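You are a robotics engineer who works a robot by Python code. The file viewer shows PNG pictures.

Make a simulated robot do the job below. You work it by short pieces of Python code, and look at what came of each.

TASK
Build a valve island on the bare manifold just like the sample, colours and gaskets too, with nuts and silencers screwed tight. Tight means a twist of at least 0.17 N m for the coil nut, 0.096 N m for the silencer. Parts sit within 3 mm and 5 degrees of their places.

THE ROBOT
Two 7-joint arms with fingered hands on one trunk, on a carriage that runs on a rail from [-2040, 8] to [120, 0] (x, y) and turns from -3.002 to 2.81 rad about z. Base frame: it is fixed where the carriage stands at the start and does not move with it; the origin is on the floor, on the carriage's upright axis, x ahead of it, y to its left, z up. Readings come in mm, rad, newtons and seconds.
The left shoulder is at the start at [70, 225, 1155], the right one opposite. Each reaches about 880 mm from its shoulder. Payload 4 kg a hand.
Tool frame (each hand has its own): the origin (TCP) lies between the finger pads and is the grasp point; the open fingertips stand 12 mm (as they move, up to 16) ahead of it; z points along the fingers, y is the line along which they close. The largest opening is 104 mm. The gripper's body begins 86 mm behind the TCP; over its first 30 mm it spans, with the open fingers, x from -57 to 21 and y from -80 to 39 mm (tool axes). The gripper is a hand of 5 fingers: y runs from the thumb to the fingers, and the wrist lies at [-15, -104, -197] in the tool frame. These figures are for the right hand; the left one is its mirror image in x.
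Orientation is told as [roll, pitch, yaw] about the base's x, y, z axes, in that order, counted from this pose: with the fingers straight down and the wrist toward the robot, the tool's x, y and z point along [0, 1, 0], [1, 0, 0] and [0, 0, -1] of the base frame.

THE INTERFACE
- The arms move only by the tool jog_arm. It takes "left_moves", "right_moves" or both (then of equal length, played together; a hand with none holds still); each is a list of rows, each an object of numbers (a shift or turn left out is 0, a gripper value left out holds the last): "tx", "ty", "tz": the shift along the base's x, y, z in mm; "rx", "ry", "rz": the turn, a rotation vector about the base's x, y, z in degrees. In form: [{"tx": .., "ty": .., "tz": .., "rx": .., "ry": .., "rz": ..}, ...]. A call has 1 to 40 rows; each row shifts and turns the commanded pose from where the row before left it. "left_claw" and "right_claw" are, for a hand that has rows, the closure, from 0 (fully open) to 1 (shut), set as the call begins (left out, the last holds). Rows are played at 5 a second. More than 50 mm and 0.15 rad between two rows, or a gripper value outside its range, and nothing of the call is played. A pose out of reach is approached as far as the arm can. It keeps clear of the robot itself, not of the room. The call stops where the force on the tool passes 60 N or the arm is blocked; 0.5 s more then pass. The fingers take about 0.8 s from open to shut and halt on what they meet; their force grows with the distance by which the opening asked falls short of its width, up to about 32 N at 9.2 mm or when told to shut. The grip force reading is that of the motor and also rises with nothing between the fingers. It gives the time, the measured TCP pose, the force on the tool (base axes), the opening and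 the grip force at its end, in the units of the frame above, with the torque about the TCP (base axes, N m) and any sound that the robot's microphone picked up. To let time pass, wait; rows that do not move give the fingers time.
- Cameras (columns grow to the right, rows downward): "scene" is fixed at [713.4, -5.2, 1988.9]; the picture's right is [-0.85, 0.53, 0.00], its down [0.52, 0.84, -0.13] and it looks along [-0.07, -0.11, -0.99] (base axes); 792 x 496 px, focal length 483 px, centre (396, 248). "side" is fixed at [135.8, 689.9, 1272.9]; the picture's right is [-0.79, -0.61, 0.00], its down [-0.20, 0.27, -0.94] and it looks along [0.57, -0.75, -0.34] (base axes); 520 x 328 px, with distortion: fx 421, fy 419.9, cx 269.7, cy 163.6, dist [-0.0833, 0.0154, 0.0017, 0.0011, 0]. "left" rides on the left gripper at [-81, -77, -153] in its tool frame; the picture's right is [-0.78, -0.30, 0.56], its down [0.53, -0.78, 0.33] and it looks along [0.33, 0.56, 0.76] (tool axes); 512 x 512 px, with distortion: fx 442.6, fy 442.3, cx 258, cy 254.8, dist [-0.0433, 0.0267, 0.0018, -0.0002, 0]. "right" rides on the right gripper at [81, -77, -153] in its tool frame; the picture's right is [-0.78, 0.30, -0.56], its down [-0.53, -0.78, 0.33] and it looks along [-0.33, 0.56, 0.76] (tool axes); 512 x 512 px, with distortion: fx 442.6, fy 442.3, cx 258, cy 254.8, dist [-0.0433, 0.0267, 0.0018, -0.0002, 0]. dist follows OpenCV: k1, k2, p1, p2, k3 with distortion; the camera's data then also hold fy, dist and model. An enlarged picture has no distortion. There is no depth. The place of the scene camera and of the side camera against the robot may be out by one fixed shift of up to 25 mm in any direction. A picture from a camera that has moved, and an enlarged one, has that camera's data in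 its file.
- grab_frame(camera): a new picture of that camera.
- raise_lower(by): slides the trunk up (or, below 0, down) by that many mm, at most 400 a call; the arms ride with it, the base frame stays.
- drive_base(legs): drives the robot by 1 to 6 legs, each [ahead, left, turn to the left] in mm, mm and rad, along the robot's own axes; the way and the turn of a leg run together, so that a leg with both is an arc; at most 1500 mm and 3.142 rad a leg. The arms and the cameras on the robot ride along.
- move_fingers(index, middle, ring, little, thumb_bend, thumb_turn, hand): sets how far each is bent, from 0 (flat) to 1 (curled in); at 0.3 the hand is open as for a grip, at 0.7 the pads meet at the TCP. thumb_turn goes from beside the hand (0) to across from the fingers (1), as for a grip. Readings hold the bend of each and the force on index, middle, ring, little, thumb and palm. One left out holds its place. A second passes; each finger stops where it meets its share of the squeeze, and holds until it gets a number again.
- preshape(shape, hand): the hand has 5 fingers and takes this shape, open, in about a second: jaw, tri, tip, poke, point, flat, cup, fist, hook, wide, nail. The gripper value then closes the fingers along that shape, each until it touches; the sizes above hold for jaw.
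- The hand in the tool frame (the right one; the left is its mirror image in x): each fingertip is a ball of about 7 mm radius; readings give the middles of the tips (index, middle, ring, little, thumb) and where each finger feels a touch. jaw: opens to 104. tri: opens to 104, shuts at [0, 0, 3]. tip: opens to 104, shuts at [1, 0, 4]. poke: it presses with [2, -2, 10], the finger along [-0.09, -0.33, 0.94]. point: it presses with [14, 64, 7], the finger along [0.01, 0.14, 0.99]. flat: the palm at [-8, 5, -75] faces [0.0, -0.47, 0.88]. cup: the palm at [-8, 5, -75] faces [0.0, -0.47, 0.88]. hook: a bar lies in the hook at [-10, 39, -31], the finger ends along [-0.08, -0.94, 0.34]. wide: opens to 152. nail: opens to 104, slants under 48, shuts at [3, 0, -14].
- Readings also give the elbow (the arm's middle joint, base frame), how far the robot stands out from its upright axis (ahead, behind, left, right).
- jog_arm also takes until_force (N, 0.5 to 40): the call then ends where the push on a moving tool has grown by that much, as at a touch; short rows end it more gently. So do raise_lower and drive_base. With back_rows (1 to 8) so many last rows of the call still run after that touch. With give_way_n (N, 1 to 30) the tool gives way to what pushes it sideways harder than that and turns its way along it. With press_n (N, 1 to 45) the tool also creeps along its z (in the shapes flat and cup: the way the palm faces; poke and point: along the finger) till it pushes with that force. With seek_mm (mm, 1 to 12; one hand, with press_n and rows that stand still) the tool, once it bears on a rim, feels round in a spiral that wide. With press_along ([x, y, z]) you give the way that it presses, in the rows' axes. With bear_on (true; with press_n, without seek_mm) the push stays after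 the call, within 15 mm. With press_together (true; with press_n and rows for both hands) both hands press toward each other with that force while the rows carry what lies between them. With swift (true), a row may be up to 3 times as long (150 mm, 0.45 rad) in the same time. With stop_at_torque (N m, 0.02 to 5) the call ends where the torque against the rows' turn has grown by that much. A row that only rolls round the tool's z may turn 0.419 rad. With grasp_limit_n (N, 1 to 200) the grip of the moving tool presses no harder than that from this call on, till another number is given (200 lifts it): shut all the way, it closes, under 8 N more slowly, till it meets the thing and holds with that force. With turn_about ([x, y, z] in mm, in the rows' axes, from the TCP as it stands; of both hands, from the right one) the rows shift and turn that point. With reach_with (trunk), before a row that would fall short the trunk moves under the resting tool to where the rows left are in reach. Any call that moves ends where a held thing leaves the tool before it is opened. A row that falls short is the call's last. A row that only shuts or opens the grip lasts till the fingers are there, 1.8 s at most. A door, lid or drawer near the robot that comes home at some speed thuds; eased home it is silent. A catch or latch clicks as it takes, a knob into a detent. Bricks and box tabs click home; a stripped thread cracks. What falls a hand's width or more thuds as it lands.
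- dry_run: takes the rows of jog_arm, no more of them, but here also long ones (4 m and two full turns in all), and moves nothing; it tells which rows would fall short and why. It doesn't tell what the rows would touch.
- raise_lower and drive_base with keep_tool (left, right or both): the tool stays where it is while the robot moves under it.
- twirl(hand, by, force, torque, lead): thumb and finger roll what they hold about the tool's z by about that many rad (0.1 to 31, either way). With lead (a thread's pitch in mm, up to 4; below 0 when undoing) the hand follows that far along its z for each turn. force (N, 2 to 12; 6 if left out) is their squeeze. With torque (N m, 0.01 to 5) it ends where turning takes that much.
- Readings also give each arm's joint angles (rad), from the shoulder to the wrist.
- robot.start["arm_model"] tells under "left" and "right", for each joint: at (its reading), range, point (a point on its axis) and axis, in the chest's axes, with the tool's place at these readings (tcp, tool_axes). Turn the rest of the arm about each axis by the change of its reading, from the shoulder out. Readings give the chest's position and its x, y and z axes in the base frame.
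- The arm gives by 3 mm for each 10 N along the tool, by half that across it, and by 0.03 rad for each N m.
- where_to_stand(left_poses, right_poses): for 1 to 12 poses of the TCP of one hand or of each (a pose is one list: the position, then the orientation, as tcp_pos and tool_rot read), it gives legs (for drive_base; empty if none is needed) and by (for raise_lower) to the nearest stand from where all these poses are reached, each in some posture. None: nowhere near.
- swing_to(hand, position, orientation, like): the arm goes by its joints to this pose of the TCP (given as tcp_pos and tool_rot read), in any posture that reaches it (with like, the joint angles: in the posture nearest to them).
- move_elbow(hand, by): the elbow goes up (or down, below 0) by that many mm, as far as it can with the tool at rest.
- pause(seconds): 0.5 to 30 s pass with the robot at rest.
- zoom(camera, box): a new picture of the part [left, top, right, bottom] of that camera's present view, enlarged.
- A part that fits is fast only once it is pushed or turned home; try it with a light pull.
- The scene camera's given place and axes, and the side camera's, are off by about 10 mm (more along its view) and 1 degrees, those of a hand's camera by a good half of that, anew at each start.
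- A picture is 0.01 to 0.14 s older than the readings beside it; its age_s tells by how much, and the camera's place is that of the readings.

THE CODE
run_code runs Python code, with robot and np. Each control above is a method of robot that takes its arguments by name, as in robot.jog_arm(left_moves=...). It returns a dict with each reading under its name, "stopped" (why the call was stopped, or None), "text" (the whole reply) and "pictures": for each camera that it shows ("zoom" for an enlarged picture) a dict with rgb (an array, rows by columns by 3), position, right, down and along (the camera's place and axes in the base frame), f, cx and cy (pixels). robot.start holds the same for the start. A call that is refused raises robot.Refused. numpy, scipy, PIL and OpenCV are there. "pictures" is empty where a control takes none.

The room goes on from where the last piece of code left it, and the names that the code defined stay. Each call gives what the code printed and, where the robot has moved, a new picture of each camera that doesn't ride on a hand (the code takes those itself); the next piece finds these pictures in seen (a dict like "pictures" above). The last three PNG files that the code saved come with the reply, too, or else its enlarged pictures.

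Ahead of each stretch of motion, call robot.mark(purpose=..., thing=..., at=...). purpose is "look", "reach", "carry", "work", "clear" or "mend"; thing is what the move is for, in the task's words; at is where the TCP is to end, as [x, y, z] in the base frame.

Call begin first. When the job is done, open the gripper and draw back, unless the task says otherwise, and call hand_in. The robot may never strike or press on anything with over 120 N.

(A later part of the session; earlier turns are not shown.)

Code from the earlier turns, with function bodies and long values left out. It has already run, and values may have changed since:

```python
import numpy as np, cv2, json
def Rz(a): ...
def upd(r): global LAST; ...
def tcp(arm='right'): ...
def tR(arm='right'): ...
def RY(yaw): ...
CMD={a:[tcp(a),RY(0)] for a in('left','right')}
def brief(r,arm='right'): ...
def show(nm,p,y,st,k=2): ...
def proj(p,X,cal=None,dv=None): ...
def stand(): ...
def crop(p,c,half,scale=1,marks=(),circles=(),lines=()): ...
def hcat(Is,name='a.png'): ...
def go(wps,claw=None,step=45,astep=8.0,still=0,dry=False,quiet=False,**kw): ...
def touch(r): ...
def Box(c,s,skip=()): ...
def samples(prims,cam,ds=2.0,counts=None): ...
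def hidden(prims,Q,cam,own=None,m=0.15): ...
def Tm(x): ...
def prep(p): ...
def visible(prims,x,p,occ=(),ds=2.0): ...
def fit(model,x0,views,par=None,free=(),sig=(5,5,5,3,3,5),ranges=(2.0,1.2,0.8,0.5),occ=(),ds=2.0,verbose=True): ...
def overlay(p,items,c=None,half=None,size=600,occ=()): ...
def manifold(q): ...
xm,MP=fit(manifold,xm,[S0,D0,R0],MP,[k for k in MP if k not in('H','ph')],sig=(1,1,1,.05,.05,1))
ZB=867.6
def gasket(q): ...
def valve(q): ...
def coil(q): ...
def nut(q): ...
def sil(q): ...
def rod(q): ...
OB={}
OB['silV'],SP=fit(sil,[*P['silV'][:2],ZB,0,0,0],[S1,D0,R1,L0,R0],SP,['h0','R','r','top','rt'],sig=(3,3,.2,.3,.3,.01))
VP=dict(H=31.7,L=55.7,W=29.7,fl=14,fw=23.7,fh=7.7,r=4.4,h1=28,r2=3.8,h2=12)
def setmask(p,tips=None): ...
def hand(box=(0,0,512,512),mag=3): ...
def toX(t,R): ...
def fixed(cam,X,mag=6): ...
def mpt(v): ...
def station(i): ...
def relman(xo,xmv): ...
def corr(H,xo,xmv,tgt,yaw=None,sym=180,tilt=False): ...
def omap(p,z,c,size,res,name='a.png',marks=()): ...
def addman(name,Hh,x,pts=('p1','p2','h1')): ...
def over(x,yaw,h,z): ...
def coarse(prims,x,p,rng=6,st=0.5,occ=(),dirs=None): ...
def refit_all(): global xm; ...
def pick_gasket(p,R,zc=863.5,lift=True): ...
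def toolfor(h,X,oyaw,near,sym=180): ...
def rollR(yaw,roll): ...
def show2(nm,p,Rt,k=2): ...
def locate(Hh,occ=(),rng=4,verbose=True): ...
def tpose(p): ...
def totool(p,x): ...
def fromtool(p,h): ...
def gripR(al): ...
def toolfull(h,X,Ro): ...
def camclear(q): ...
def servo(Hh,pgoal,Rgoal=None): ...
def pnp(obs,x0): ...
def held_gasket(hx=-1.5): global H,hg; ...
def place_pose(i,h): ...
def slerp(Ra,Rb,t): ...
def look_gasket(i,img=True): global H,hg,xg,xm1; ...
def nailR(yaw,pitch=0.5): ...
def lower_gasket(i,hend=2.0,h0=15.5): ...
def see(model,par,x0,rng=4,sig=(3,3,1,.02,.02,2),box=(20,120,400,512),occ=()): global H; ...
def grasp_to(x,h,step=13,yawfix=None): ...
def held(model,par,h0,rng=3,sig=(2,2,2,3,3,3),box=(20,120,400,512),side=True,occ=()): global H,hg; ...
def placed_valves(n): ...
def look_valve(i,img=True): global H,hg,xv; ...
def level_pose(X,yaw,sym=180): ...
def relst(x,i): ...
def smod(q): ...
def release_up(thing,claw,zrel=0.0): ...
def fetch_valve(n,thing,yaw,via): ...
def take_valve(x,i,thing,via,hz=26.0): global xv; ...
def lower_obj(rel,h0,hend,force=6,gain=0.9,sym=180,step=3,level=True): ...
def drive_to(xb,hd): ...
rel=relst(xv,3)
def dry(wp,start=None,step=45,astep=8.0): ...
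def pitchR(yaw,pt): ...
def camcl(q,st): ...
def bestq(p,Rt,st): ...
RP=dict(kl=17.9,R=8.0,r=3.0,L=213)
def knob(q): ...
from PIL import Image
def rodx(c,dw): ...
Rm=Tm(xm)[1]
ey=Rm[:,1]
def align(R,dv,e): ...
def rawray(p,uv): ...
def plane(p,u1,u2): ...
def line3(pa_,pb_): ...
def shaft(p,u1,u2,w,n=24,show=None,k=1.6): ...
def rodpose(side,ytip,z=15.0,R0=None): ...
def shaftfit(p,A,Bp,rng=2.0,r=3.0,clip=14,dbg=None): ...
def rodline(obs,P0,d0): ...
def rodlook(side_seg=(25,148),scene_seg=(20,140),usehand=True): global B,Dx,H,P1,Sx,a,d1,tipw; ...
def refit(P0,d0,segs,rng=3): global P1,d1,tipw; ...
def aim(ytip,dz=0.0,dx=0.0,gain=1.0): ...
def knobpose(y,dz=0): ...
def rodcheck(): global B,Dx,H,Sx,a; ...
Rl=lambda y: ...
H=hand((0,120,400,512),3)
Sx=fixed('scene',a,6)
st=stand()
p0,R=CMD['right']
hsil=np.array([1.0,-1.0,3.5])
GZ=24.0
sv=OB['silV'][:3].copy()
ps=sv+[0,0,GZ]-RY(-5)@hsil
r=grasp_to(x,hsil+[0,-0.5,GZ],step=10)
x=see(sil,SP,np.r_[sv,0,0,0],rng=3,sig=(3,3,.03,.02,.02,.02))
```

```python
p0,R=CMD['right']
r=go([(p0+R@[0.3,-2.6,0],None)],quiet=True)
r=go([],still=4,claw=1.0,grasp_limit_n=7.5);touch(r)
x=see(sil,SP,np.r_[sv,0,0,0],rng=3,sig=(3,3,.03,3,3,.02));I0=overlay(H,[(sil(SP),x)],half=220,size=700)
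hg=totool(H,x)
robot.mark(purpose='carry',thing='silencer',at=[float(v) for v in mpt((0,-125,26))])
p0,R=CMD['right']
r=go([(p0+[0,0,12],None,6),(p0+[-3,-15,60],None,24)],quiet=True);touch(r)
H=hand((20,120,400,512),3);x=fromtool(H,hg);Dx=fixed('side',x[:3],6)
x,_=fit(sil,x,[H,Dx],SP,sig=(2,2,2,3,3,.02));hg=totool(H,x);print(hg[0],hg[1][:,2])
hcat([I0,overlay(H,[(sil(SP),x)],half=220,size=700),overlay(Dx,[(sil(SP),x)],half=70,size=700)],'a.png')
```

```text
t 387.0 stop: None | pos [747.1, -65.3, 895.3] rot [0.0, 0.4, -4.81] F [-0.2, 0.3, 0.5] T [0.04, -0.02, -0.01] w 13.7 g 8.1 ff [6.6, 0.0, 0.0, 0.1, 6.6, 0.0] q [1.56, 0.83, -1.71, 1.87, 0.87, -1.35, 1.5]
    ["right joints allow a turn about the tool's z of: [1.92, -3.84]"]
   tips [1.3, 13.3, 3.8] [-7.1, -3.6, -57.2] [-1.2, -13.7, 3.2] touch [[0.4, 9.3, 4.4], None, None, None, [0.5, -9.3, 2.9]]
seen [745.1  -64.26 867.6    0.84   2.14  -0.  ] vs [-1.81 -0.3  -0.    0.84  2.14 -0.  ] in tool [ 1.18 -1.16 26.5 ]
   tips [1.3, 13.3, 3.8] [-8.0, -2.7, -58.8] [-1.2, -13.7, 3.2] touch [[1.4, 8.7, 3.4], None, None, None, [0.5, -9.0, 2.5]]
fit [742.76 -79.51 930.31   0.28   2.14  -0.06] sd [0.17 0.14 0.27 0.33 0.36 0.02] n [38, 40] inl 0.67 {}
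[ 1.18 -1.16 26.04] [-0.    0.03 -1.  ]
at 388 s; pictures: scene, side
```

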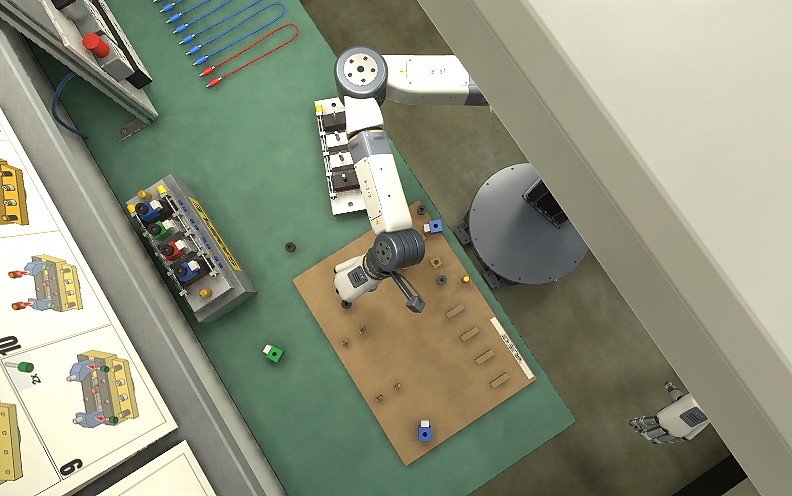

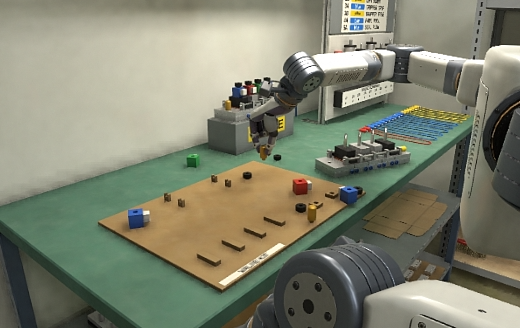

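```python
def upright(X,yaw):
    """tool pose at about that yaw that has the held round thing's axis upright with its foot at X"""
    R=align(RY(yaw),hg[1][:,2],np.array([0,0,1.]));return np.array(X)-R@hg[0],R
YH=-125
ph,Rh=upright(mpt((0,YH,9)),-10)
r=go([(np.array([715,-190,1005.]),slerp(CMD['right'][1],Rh,0.3),40),(ph+[18,-12,85],Rh,42),(ph+[0,0,30],Rh,28),(ph,Rh,15)])
def looksil(side=True):
    global H,hg,x,rel,Dx,Sx
    H=hand((20,120,400,512),3);locate(H,occ=[(sil(SP),fromtool(H,hg))]);x=fromtool(H,hg);Dx=fixed('side',x[:3],6);Sx=fixed('scene',x[:3],6)
    occ=[(smod0,xm)]
    x,_=fit(sil,x,[H]+([Dx] if side else []),SP,sig=(1.5,1.5,1,2,2,.02),occ=occ);hg=totool(H,x);rel=relman(x,xm);print('rel hole',rel[:3]-[0,YH,0],'axis',(Rm.T@Tm(x)[1][:,2]).round(3).tolist(),'in tool',hg[0])
    hcat([overlay(H,[(sil(SP),x),(manifold(MP),xm)],c=proj(H,x[:3]+[0,0,10])[0],half=220,size=600),overlay(Dx,[(sil(SP),x)],half=70,size=600),overlay(Sx,[(sil(SP),x)],half=70,size=600)],'a.png')
smod0=manifold(MP)+[Box((0,(1.5-i)*50,3+VP['H']/2),(VP['L'],VP['W'],VP['H'])) for i in range(4)]
looksil()
```

```text
t 392.5 stop: None | pos [564.3, -495.3, 924.6] rot [-0.11, -1.66, -9.8] F [0.1, 0.3, 0.1] T [0.02, 0.0, -0.03] w 13.7 g 7.2 ff [6.4, 0.1, 0.1, 0.0, 6.4, 0.0] q [1.84, 2.22, -1.77, 2.11, 1.21, -1.03, 0.37]
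    ["right joints allow a turn about the tool's z of: [1.745, -2.618]"]
view shift [0.8  0.59 0.6 ] [0.1  0.31 0.04] true tcp [ 564.74 -496.75  924.09] cmd [ 563.94 -496.93  924.  ]
fit [ 564.42 -495.66  897.38    0.82    1.26   -4.86] sd [0.16 0.14 0.19 0.3  0.33 0.02] n [36, 59] inl 0.85 {}
rel hole [0.46 0.35 8.45] axis [0.026, -0.007, 1.0] in tool [ 1.05 -1.16 26.69]
at 392 s; pictures: scene, side, a.png
```

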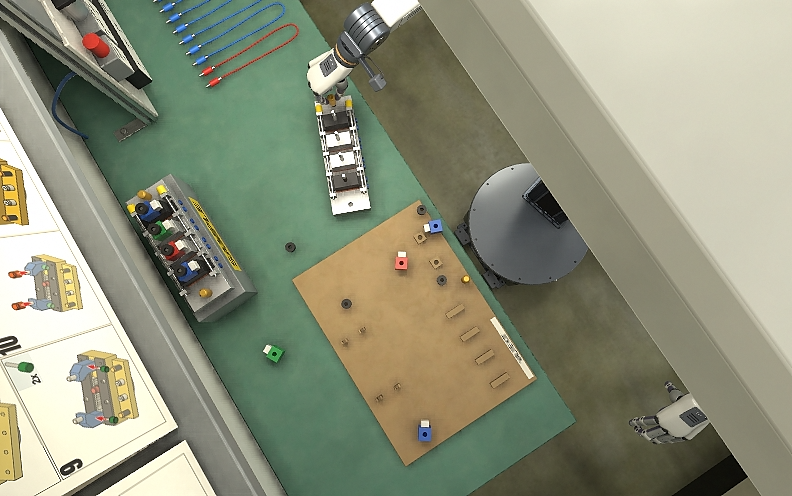

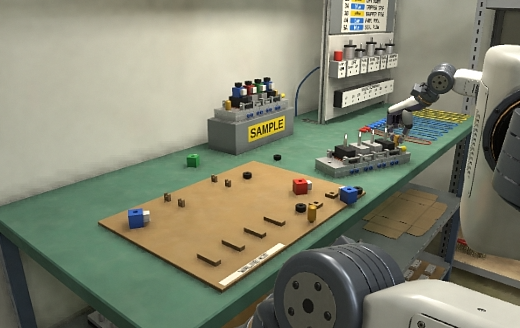

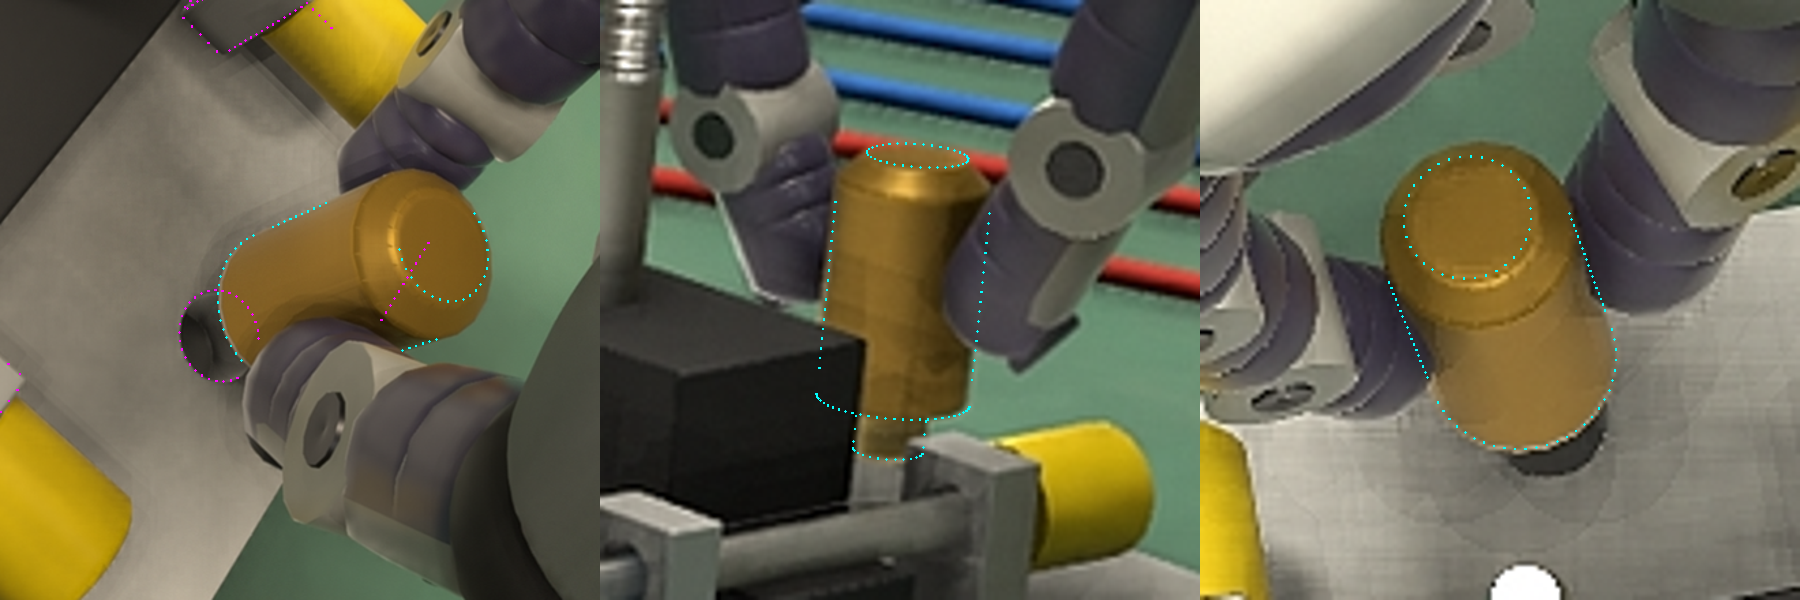

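```python
p0,R=CMD['right'];c_=-Rm@np.r_[(rel[:2]-[0,YH])*0.8,0]
r=go([(p0+c_+[0,0,-6],None,3),(p0+c_+[0,0,-16],None,1.5)],until_force=3);touch(r)
looksil()
```

```text
t 394.9 stop: stopped in row 10 (right hand): the force on the tool changed by as much as was asked; the commanded pose now lies on the row's line, as far along as the tool got | pos [565.0, -496.3, 912.9] rot [-0.23, -1.66, -9.8] F [1.7, -0.4, 1.1] T [0.02, 0.0, 0.0] w 13.3 g 7.6 ff [6.6, 0.0, 0.0, 0.0, 5.5, 0.0] q [1.83, 2.23, -1.79, 2.12, 1.19, -1.0, 0.38]
    ["right joints allow a turn about the tool's z of: [1.92, -2.793]", "stopped in row 10 (right hand): the force on the tool changed by as much as was asked; the commanded pose now lies on the row's line, as far along as the tool got"]
   tips [0.5, 14.0, 3.5] [-8.0, -2.7, -58.8] [0.2, -14.9, 3.0] touch [[1.6, 8.9, 4.4], None, None, None, [-0.3, -7.9, 2.8]]
view shift [0.03 0.21 0.08] [-0.04  0.17  0.17] true tcp [ 563.59 -496.14  913.4 ] cmd [ 565.  -496.3  912.9]
fit [ 563.95 -495.57  886.46    1.1     0.4    -4.86] sd [0.2  0.14 0.18 0.29 0.39 0.02] n [40, 39] inl 0.86 {}
rel hole [-0.03  0.25 -2.47] axis [0.013, -0.016, 1.0] in tool [ 0.71 -0.52 26.94]
at 395 s; pictures: scene, side, a.png
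```

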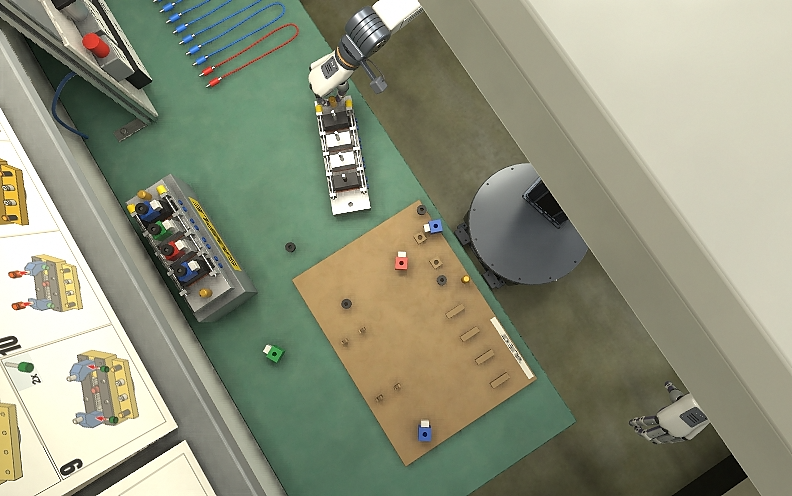

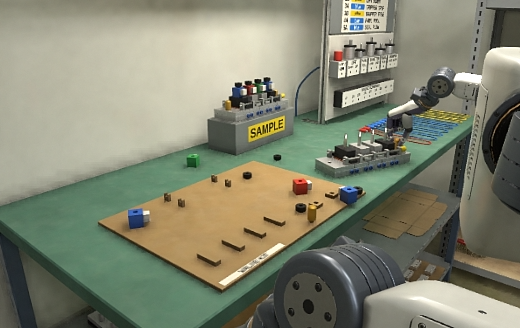

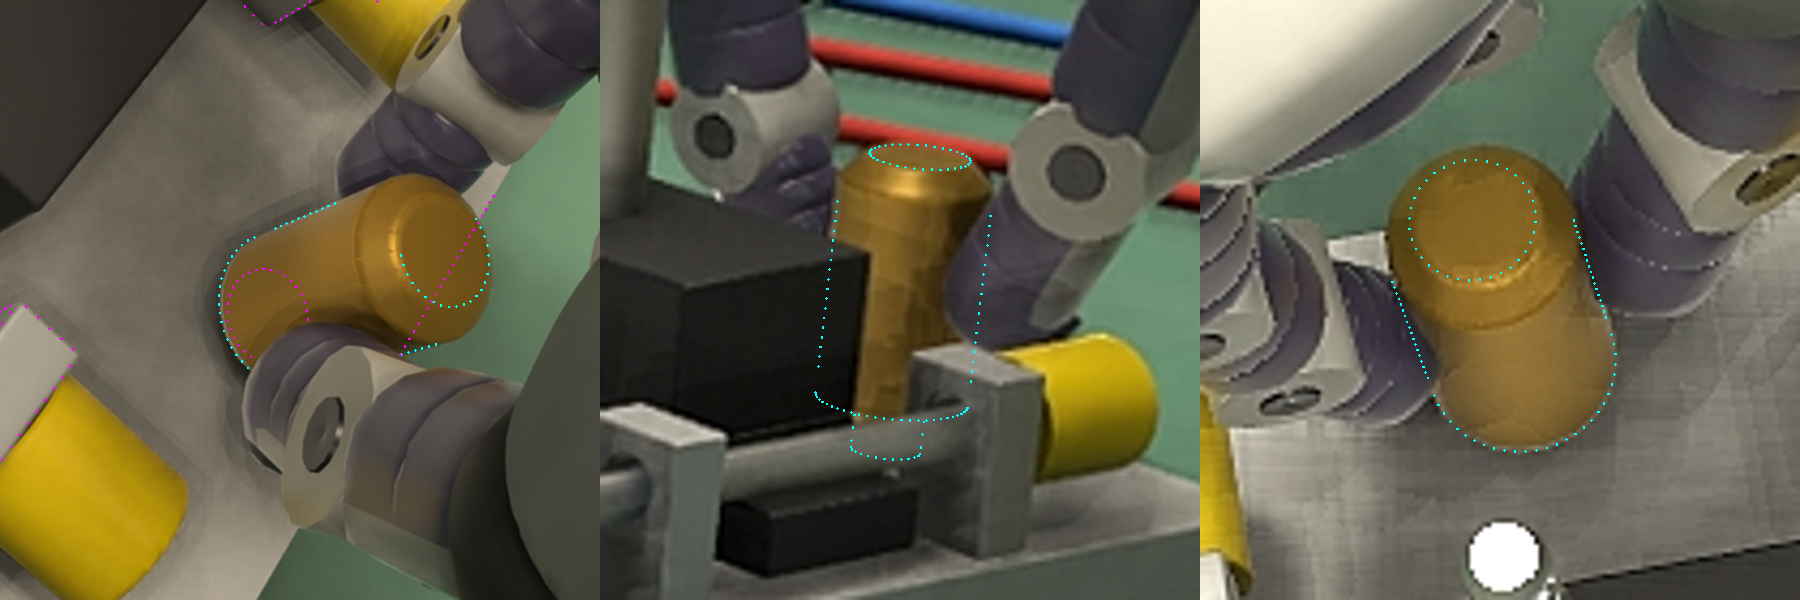

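```python
robot.mark(purpose='work',thing='silencer',at=[float(v) for v in mpt((0,YH,20))])
def extra(r): print('   ',[l for l in r['text'].split('\n') if not l.startswith(('left_','right_','t:','trunk','robot x','stands','chest'))])
r=upd(robot.twirl(hand='right',by=6.3,force=6,torque=0.13,lead=1.0));brief(r);extra(r);touch(r)
CMD['right']=[tcp(),tR()]
looksil()
```

```text
t 413.4 stop: None | pos [562.6, -495.1, 912.7] rot [-0.23, -1.66, -9.8] F [-0.2, 0.2, -1.0] T [-0.04, -0.03, 0.03] w 17.4 g 0.0 ff [0.0, 0.0, 0.0, 0.1, 0.0, 0.0] q [1.83, 2.23, -1.8, 2.12, 1.19, -1.0, 0.38]
    ['fingers rolled: 6.336', 'strokes: 9']
   tips [7.5, 17.1, 4.5] [-8.6, -3.6, -51.4] [-6.8, -16.8, 3.5] touch None
view shift [ 1.29 -0.19  1.05] [-0.02  0.01  0.12] true tcp [ 562.9  -495.01  912.43] cmd [ 562.6 -495.1  912.7]
fit [ 563.58 -495.64  885.17    0.25    0.76   -4.87] sd [0.12 0.14 0.22 0.43 0.29 0.02] n [59, 39] inl 0.77 {}
rel hole [-0.34  0.04 -3.76] axis [0.015, -0.0, 1.0] in tool [-0.41  0.   27.27]
at 413 s; pictures: scene, side, a.png
```

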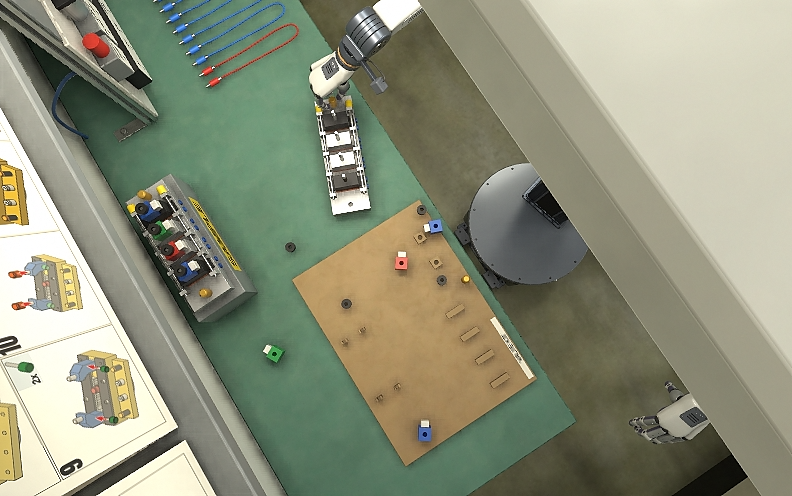

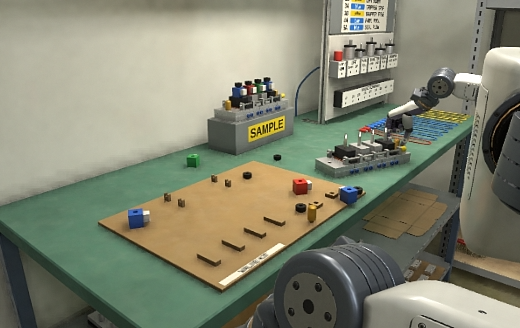

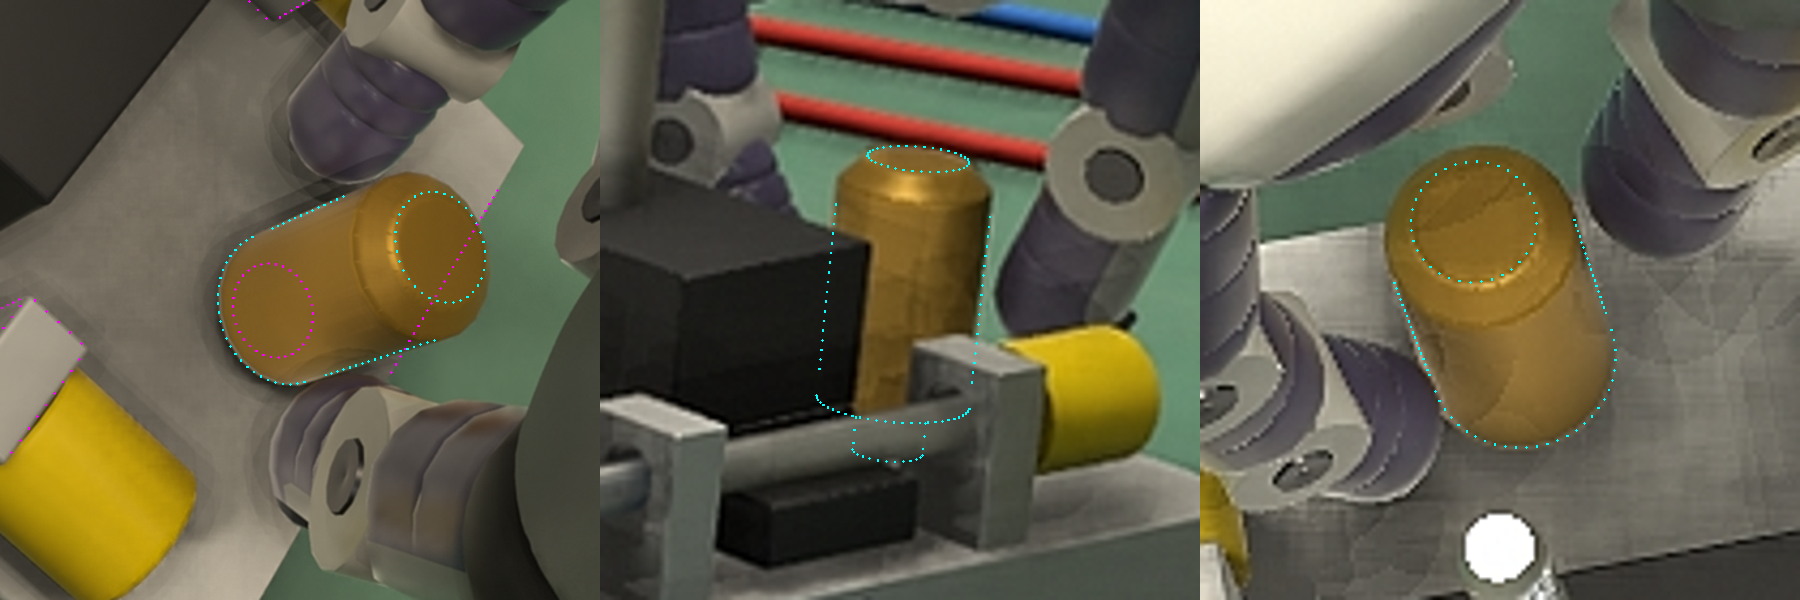

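```python
r=upd(robot.twirl(hand='right',by=25,force=6,torque=0.13,lead=1.25));brief(r);extra(r);touch(r)
CMD['right']=[tcp(),tR()]
looksil()
```

```text
t 503.9 stop: None | pos [559.9, -501.1, 928.1] rot [0.63, 0.52, -147.19] F [0.4, -0.9, -0.4] T [0.01, -0.03, -0.02] w 60.1 g 0.0 ff [0.0, 0.1, 0.1, 0.0, 0.0, 0.0] q [0.25, 1.71, -0.42, 1.74, 1.53, -2.01, 2.92]
    ['fingers rolled: 11.781', 'strokes: 18']
   tips [-0.4, 36.2, 4.2] [-9.7, -4.4, -46.5] [0.1, -37.3, 2.7] touch None
view shift [-0.75  0.44  0.2 ] [ 0.21 -0.12  0.06] true tcp [ 558.13 -501.12  928.39] cmd [ 559.9 -501.1  928.1]
fit [ 558.03 -499.47  901.32   -3.65    5.66 -142.3 ] sd [0.39 0.24 0.16 0.7  0.68 0.02] n [11, 46] inl 0.79 {}
rel hole [-3.97 -5.63 12.39] axis [0.008, -0.117, 0.993] in tool [-1.71 -0.47 27.06]
at 504 s; pictures: scene, side, a.png
```

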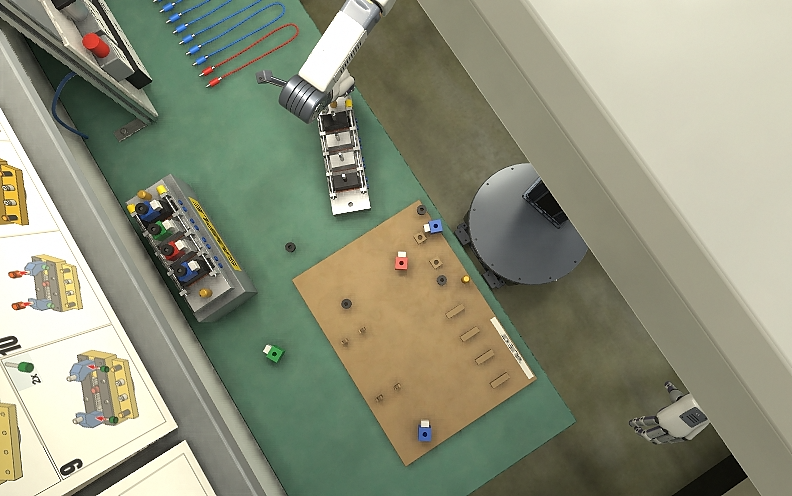

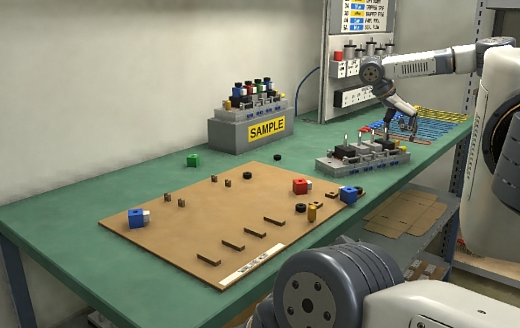

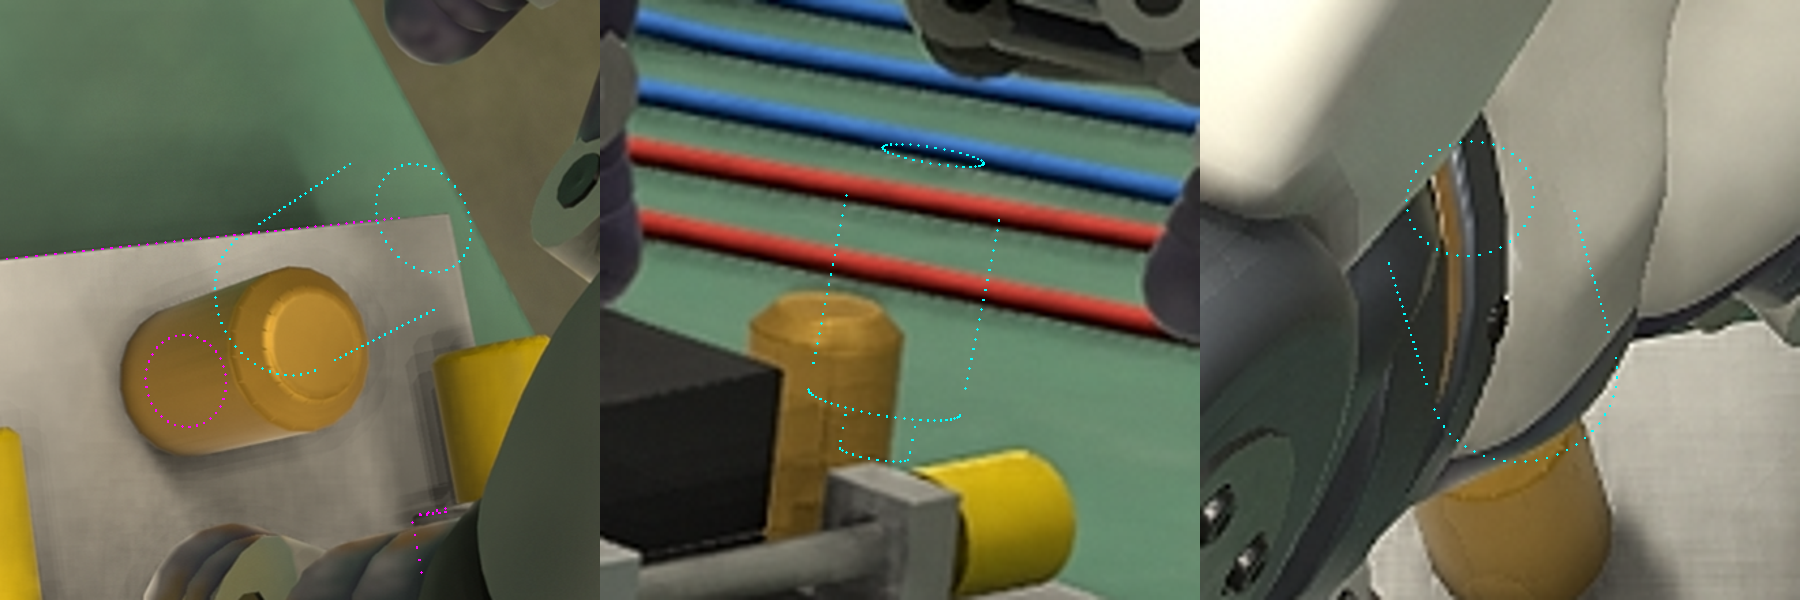

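```python
print(r['text']);print({k:v for k,v in r.items() if not k.startswith(('left','right')) and k not in('text','pictures')})
Dx=fixed('side',mpt((0,-40,15)),4);Sx=fixed('scene',mpt((0,0,15)),3)
xs,_=fit(manifold,xm,[Sx,Dx],MP,sig=(3,3,.1,.1,.1,.5));print(xs-xm)
H=hand((0,0,512,512),3);locate(H);Dx6=fixed('side',mpt((0,YH,15)),6)
x,_=fit(sil,np.r_[mpt((0,YH,-6)),0,0,0],[H,Dx6],SP,sig=(1.5,1.5,2,2,2,.02),occ=[(smod0,xm)]);print(relman(x,xm))
overlay(H,[(sil(SP),x),(manifold(MP),xm)],c=(700,1000),half=530,size=1000).save('a.png');Image.fromarray(Dx['rgb']).resize((1040,656),Image.BICUBIC).save('b.png')
```

```text
t: 503.9
left_tcp_pos: [338.2, 485.5, 891.6]
left_tool_rot: [0.001, 0.0, 0.251]
left_contact_force: [0.4, 0.1, 0.3]
left_mean force: [0.16, -0.05, -0.03]
left_wrist_torque: [-0.02, -0.02, 0.0]
left_gripper_width: 103.7
left_gripper_force: 0.1
left_shape: jaw
left_bend: [0.3, 0.3, 0.3, 0.3, 0.3, 0.97]
left_finger forces: [0.1, 0.0, 0.0, 0.0, 0.1, 0.0]
left_fingertips: [[-5.8, 57.7, 3.3], [11.1, 58.4, 4.1], [27.8, 60.3, -0.5], [42.8, 56.6, -18.7], [-0.5, -59.0, 2.1]]
left_joint angles: [1.684, 2.08, -1.862, 2.44, -2.039, 0.899, -2.656]
left_elbow: [-84.3, 492.6, 1121.0]
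right_tcp_pos: [559.9, -501.1, 928.1]
right_tool_rot: [0.011, 0.009, -2.569]
right_contact_force: [0.4, -0.9, -0.4]
right_mean force: [0.06, 0.1, 0.6]
right_wrist_torque: [0.01, -0.03, -0.02]
right_gripper_width: 60.1
right_gripper_force: 0.0
right_shape: tip
right_bend: [0.47, 0.93, 0.95, 0.96, 0.46, 1.0]
right_finger forces: [0.0, 0.1, 0.1, 0.0, 0.0, 0.0]
right_fingertips: [[-0.4, 36.2, 4.2], [-9.7, -4.4, -46.5], [-25.1, -7.4, -55.8], [-36.0, -7.8, -62.2], [0.1, -37.3, 2.7]]
right_joint angles: [0.251, 1.709, -0.419, 1.745, 1.534, -2.007, 2.923]
right_elbow: [336.2, -527.4, 1183.3]
trunk travel left (down, up): [-637.0, 303.0]
robot x, y, heading: [118.7, 0.3, 0.256]
stands out: [449.0, 2337.0, 718.0, 628.0]
chest position: [120.4, -1.4, 1140.5]
chest axes: [[0.9692, 0.2463, 0.0], [-0.2463, 0.9692, 0.0], [0.0, 0.0, 1.0]]
fingers rolled: 11.781
strokes: 18
{'stopped': None, 't': 503.9, 'trunk travel left (down, up)': [-637.0, 303.0], 'robot x, y, heading': [118.7, 0.3, 0.256], 'stands out': [449.0, 2337.0, 718.0, 628.0], 'chest position': [120.4, -1.4, 1140.5], 'chest axes': [[0.9692, 0.2463, 0.0], [-0.2463, 0.9692, 0.0], [0.0, 0.0, 1.0]], 'fingers rolled': 11.781, 'strokes': 18}
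fit [ 611.95 -380.29  888.92    0.08   -0.06  -22.61] sd [0.04 0.06 0.06 0.03 0.07 0.03] n [1104, 939] inl 0.85 {}
[ 0.01  0.13 -0.    0.08  0.01  0.  ]
view shift [-0.72  0.49  0.28] [ 0.14 -0.08  0.05] true tcp [ 558.16 -501.08  928.47] cmd [ 559.9 -501.1  928.1]
fit [ 564.75 -496.12  882.71    0.3    -0.23    0.  ] sd [0.56 0.22 0.15 0.4  0.91 0.02] n [47, 34] inl 0.83 {}
[   0.92 -124.95   -6.23    0.32   -0.17   22.61]
at 504 s; pictures: a.png, b.png
```

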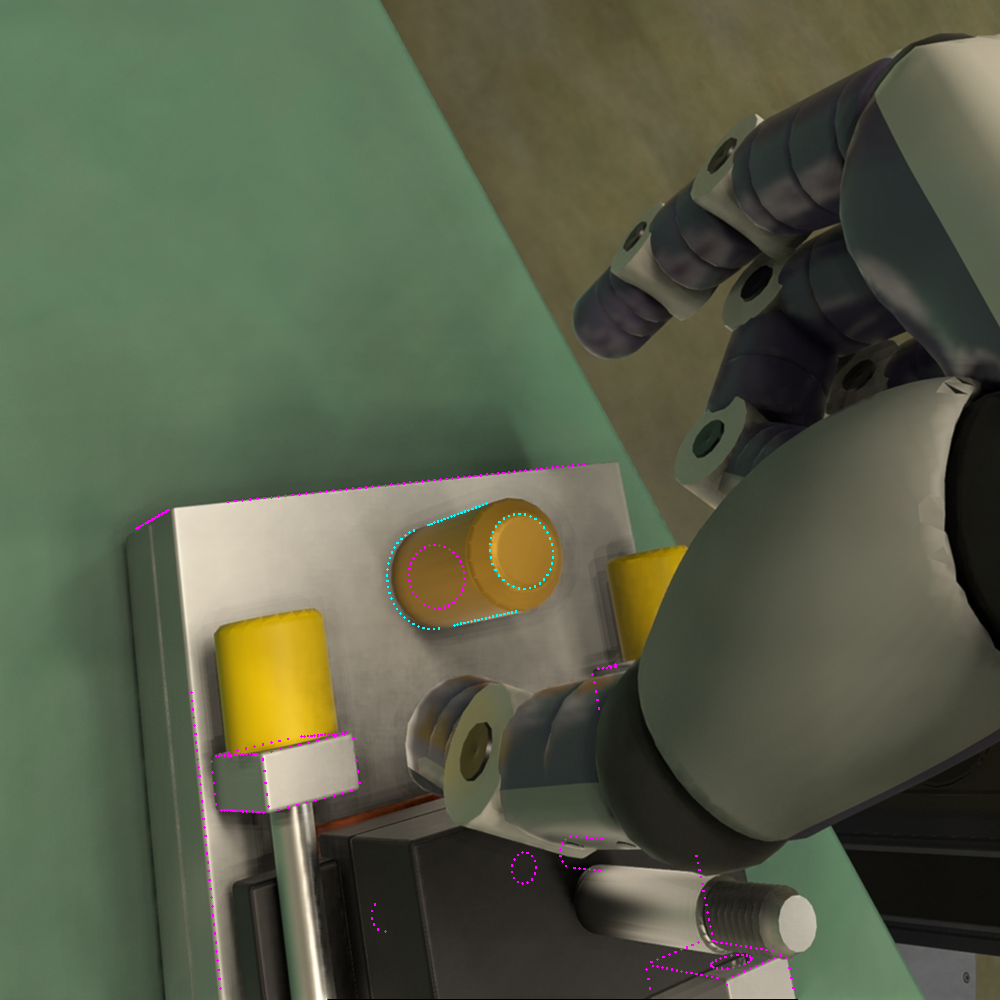

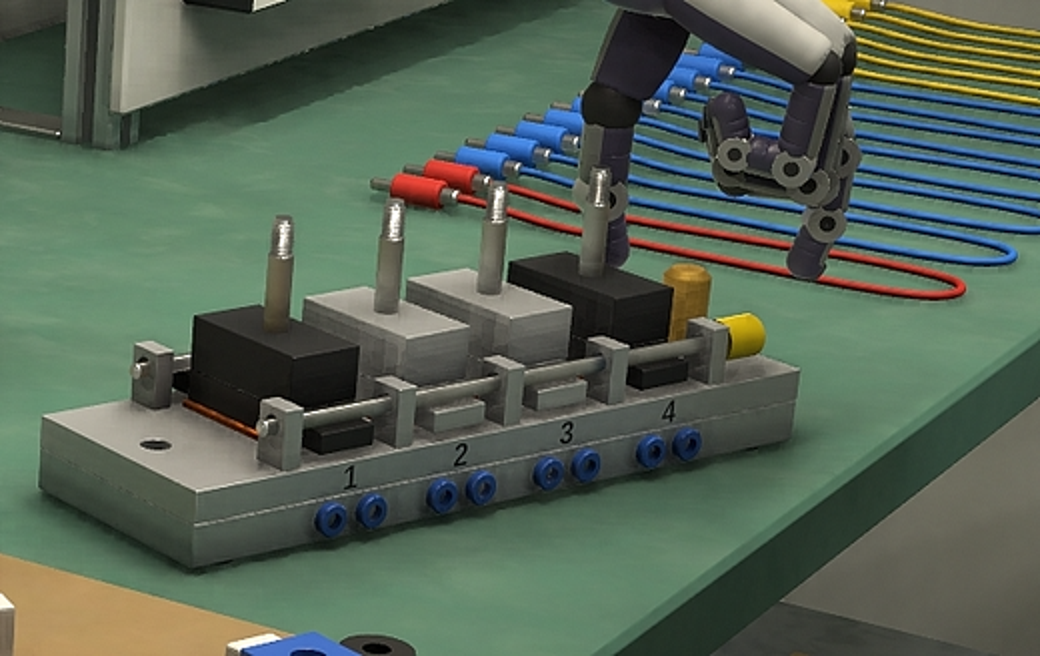

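```python
Is=[]
for s_ in(1,-1):
    x2,_=fit(knob,np.r_[mpt((36*s_,-112.6,14.8)),0,0,xm[5]],[H,Dx6],RP,sig=(1,2,.3,.3,.1,.2),occ=[(smod0,xm)],verbose=False);print(s_,relman(x2,xm))
x4,_=fit(valve,np.r_[mpt((0,-75,3)),0,0,xm[5]],[Dx6,H],VP,sig=(1,1,1,1,1,1),verbose=False);print(relman(x4,xm))
p0=tcp();CMD['right']=[p0,tR()]
pt_=mpt((0,YH,-6.3))+[0,0,27.0]
wp=[(p0+[1,1,30],None,15),(pt_+[0,0,48],RY(-75)),(pt_+[0,0,30],RY(5)),(pt_,RY(5),10)]
print(dry(wp+[(pt_,RY(-55))]))
overlay(Dx6,[(valve(VP),x4),(sil(SP),x)],half=130,size=900).save('a.png')
```

```text
1 [  38.68 -113.23   18.6    -0.02    0.06    0.04]
-1 [ -35.56 -113.7    14.37    1.59    0.06   -0.04]
[  0.9  -74.94   2.72   0.04   0.24   0.56]
(True, 'every row is in reach', 34)
at 504 s; pictures: scene, side, a.png
```

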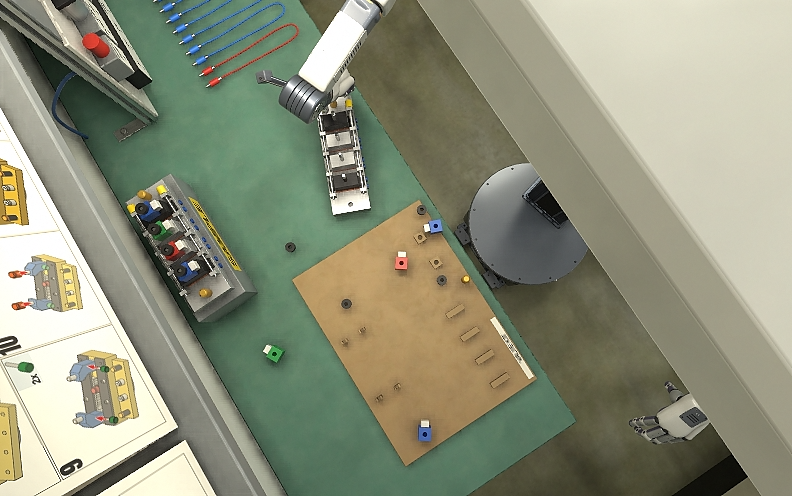

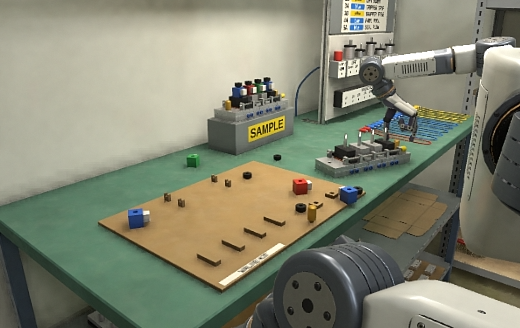

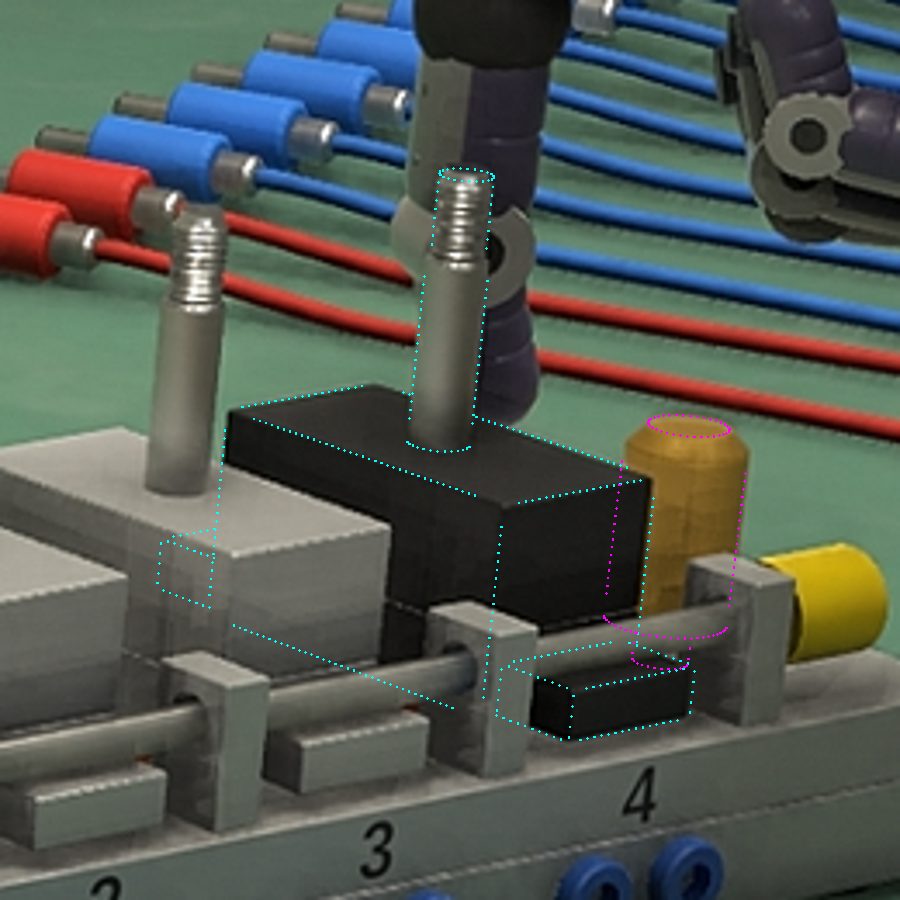

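```python
robot.mark(purpose='reach',thing='silencer',at=[float(v) for v in pt_])
r=go(wp[:3],claw=0.71,grasp_limit_n=200,astep=8.5,quiet=True)
def seesil(z=-6.3):
    global H,x
    H=hand((20,120,400,512),3);xs_=np.r_[mpt((0,YH,z)),0,0,0];locate(H,occ=[(sil(SP),xs_)]);print('in tool',totool(H,xs_)[0]);return xs_
x=seesil()
r=grasp_to(x,[0.3,-0.5,27.0],step=10);brief(r);touch(r)
x=seesil();overlay(H,[(sil(SP),x)],half=220,size=700).save('a.png')
```

```text
view shift [ 0.76  0.84 -1.06] [0.06 0.1  0.16] true tcp [ 562.55 -497.6   939.64] cmd [ 563.88 -495.81  939.63]
in tool [ 1.74  1.37 57.01]
t 510.1 stop: None | pos [564.8, -494.6, 909.1] rot [0.06, -0.17, 4.87] F [-0.4, 0.2, -0.6] T [0.0, 0.03, 0.04] w 29.0 g 0.1 ff [0.0, 0.0, 0.0, 0.0, 0.0, 0.0] q [0.1, 2.34, -1.16, 2.01, 1.04, 0.23, 0.98]
   tips [0.2, 23.4, 4.4] [-9.7, -4.4, -46.5] [-0.5, -23.7, 3.2] touch None
view shift [ 0.25 -0.28  0.18] [-0.05 -0.02  0.07] true tcp [ 564.33 -494.22  909.29] cmd [ 565.62 -494.21  909.62]
in tool [-1.6  -0.71 26.65]
at 510 s; pictures: scene, side, a.png
```

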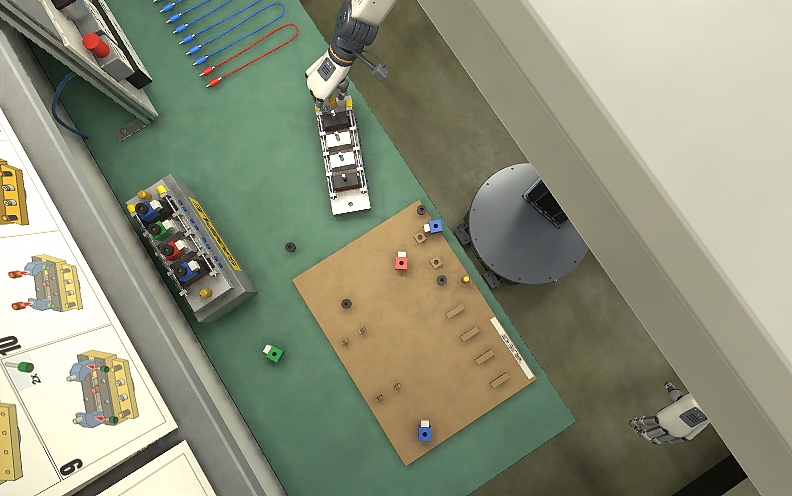

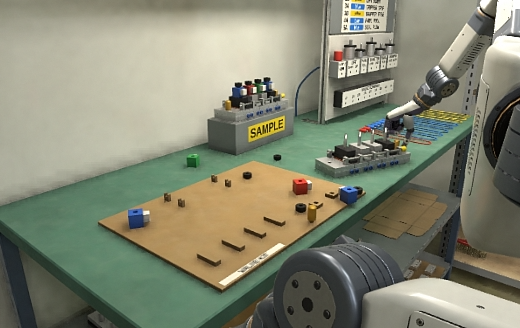

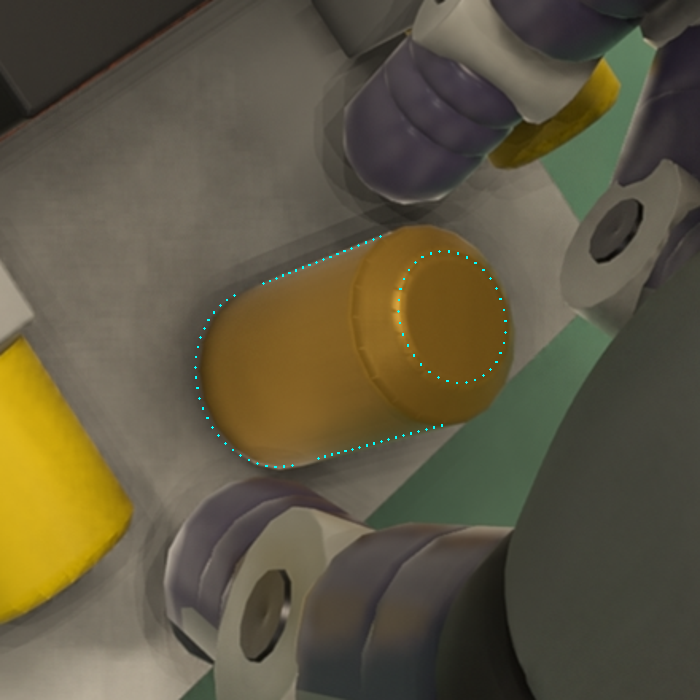

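```python
print(r['right_elbow'])
robot.mark(purpose='work',thing='silencer',at=[float(v) for v in pt_])
p0,R=CMD['right']
r=go([(p0+R@[-1.7,-0.4,0],None)],quiet=True)
r=go([],still=3,claw=1.0,grasp_limit_n=28);touch(r)
def torque(n=4):
    T=[upd(robot.pause(seconds=0.5))['right_wrist_torque'] for i in range(n)];return np.mean(T,0).round(3)
T0=np.array(r['right_wrist_torque']);HA=hand((20,120,400,512),3)
p0,R=CMD['right']
r=go([(p0,Rz(np.radians(-50))@R)],astep=2.0,stop_at_torque=0.13);touch(r)
H=hand((20,120,400,512),3)
hcat([crop(HA,(700,650),250,1.4),crop(H,(700,650),250,1.4)],'a.png')
```

```text
[294.9, -455.2, 1371.4]
t 512.5 stop: None | pos [564.6, -497.6, 909.4] rot [-0.06, -0.23, 4.76] F [-0.9, -1.2, -0.7] T [0.02, -0.06, -0.05] w 7.4 g 28.3 ff [26.4, 0.0, 0.0, 0.0, 26.3, 0.0] q [0.1, 2.34, -1.16, 2.01, 1.04, 0.24, 0.98]
    ["right joints allow a turn about the tool's z of: [2.443, -6.283]"]
   tips [0.6, 11.9, 4.2] [-8.3, -2.7, -57.1] [1.0, -13.4, 3.3] touch [[1.1, 8.6, 3.8], None, None, None, [0.1, -8.7, 2.8]]
t 516.0 stop: stopped in row 12 (right hand): the torque grew by the amount asked; the commanded pose is now the measured one | pos [565.0, -496.4, 909.4] rot [0.17, -0.46, -16.5] F [-0.3, 1.1, 0.0] T [0.01, -0.07, 0.14] w 6.7 g 28.3 ff [29.5, 0.1, 0.1, 0.0, 29.7, 0.1] q [0.59, 2.22, -1.26, 2.13, 1.0, -0.36, 1.15]
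    ["right joints allow a turn about the tool's z of: [2.094, -6.283]", 'stopped in row 12 (right hand): the torque grew by the amount asked; the commanded pose is now the measured one']
   tips [1.4, 11.6, 3.9] [-8.3, -1.1, -58.9] [-4.0, -12.5, 1.7] touch [[0.7, 8.4, 3.9], None, None, None, [-3.0, -9.2, 1.7]]
at 516 s; pictures: scene, side, a.png
```

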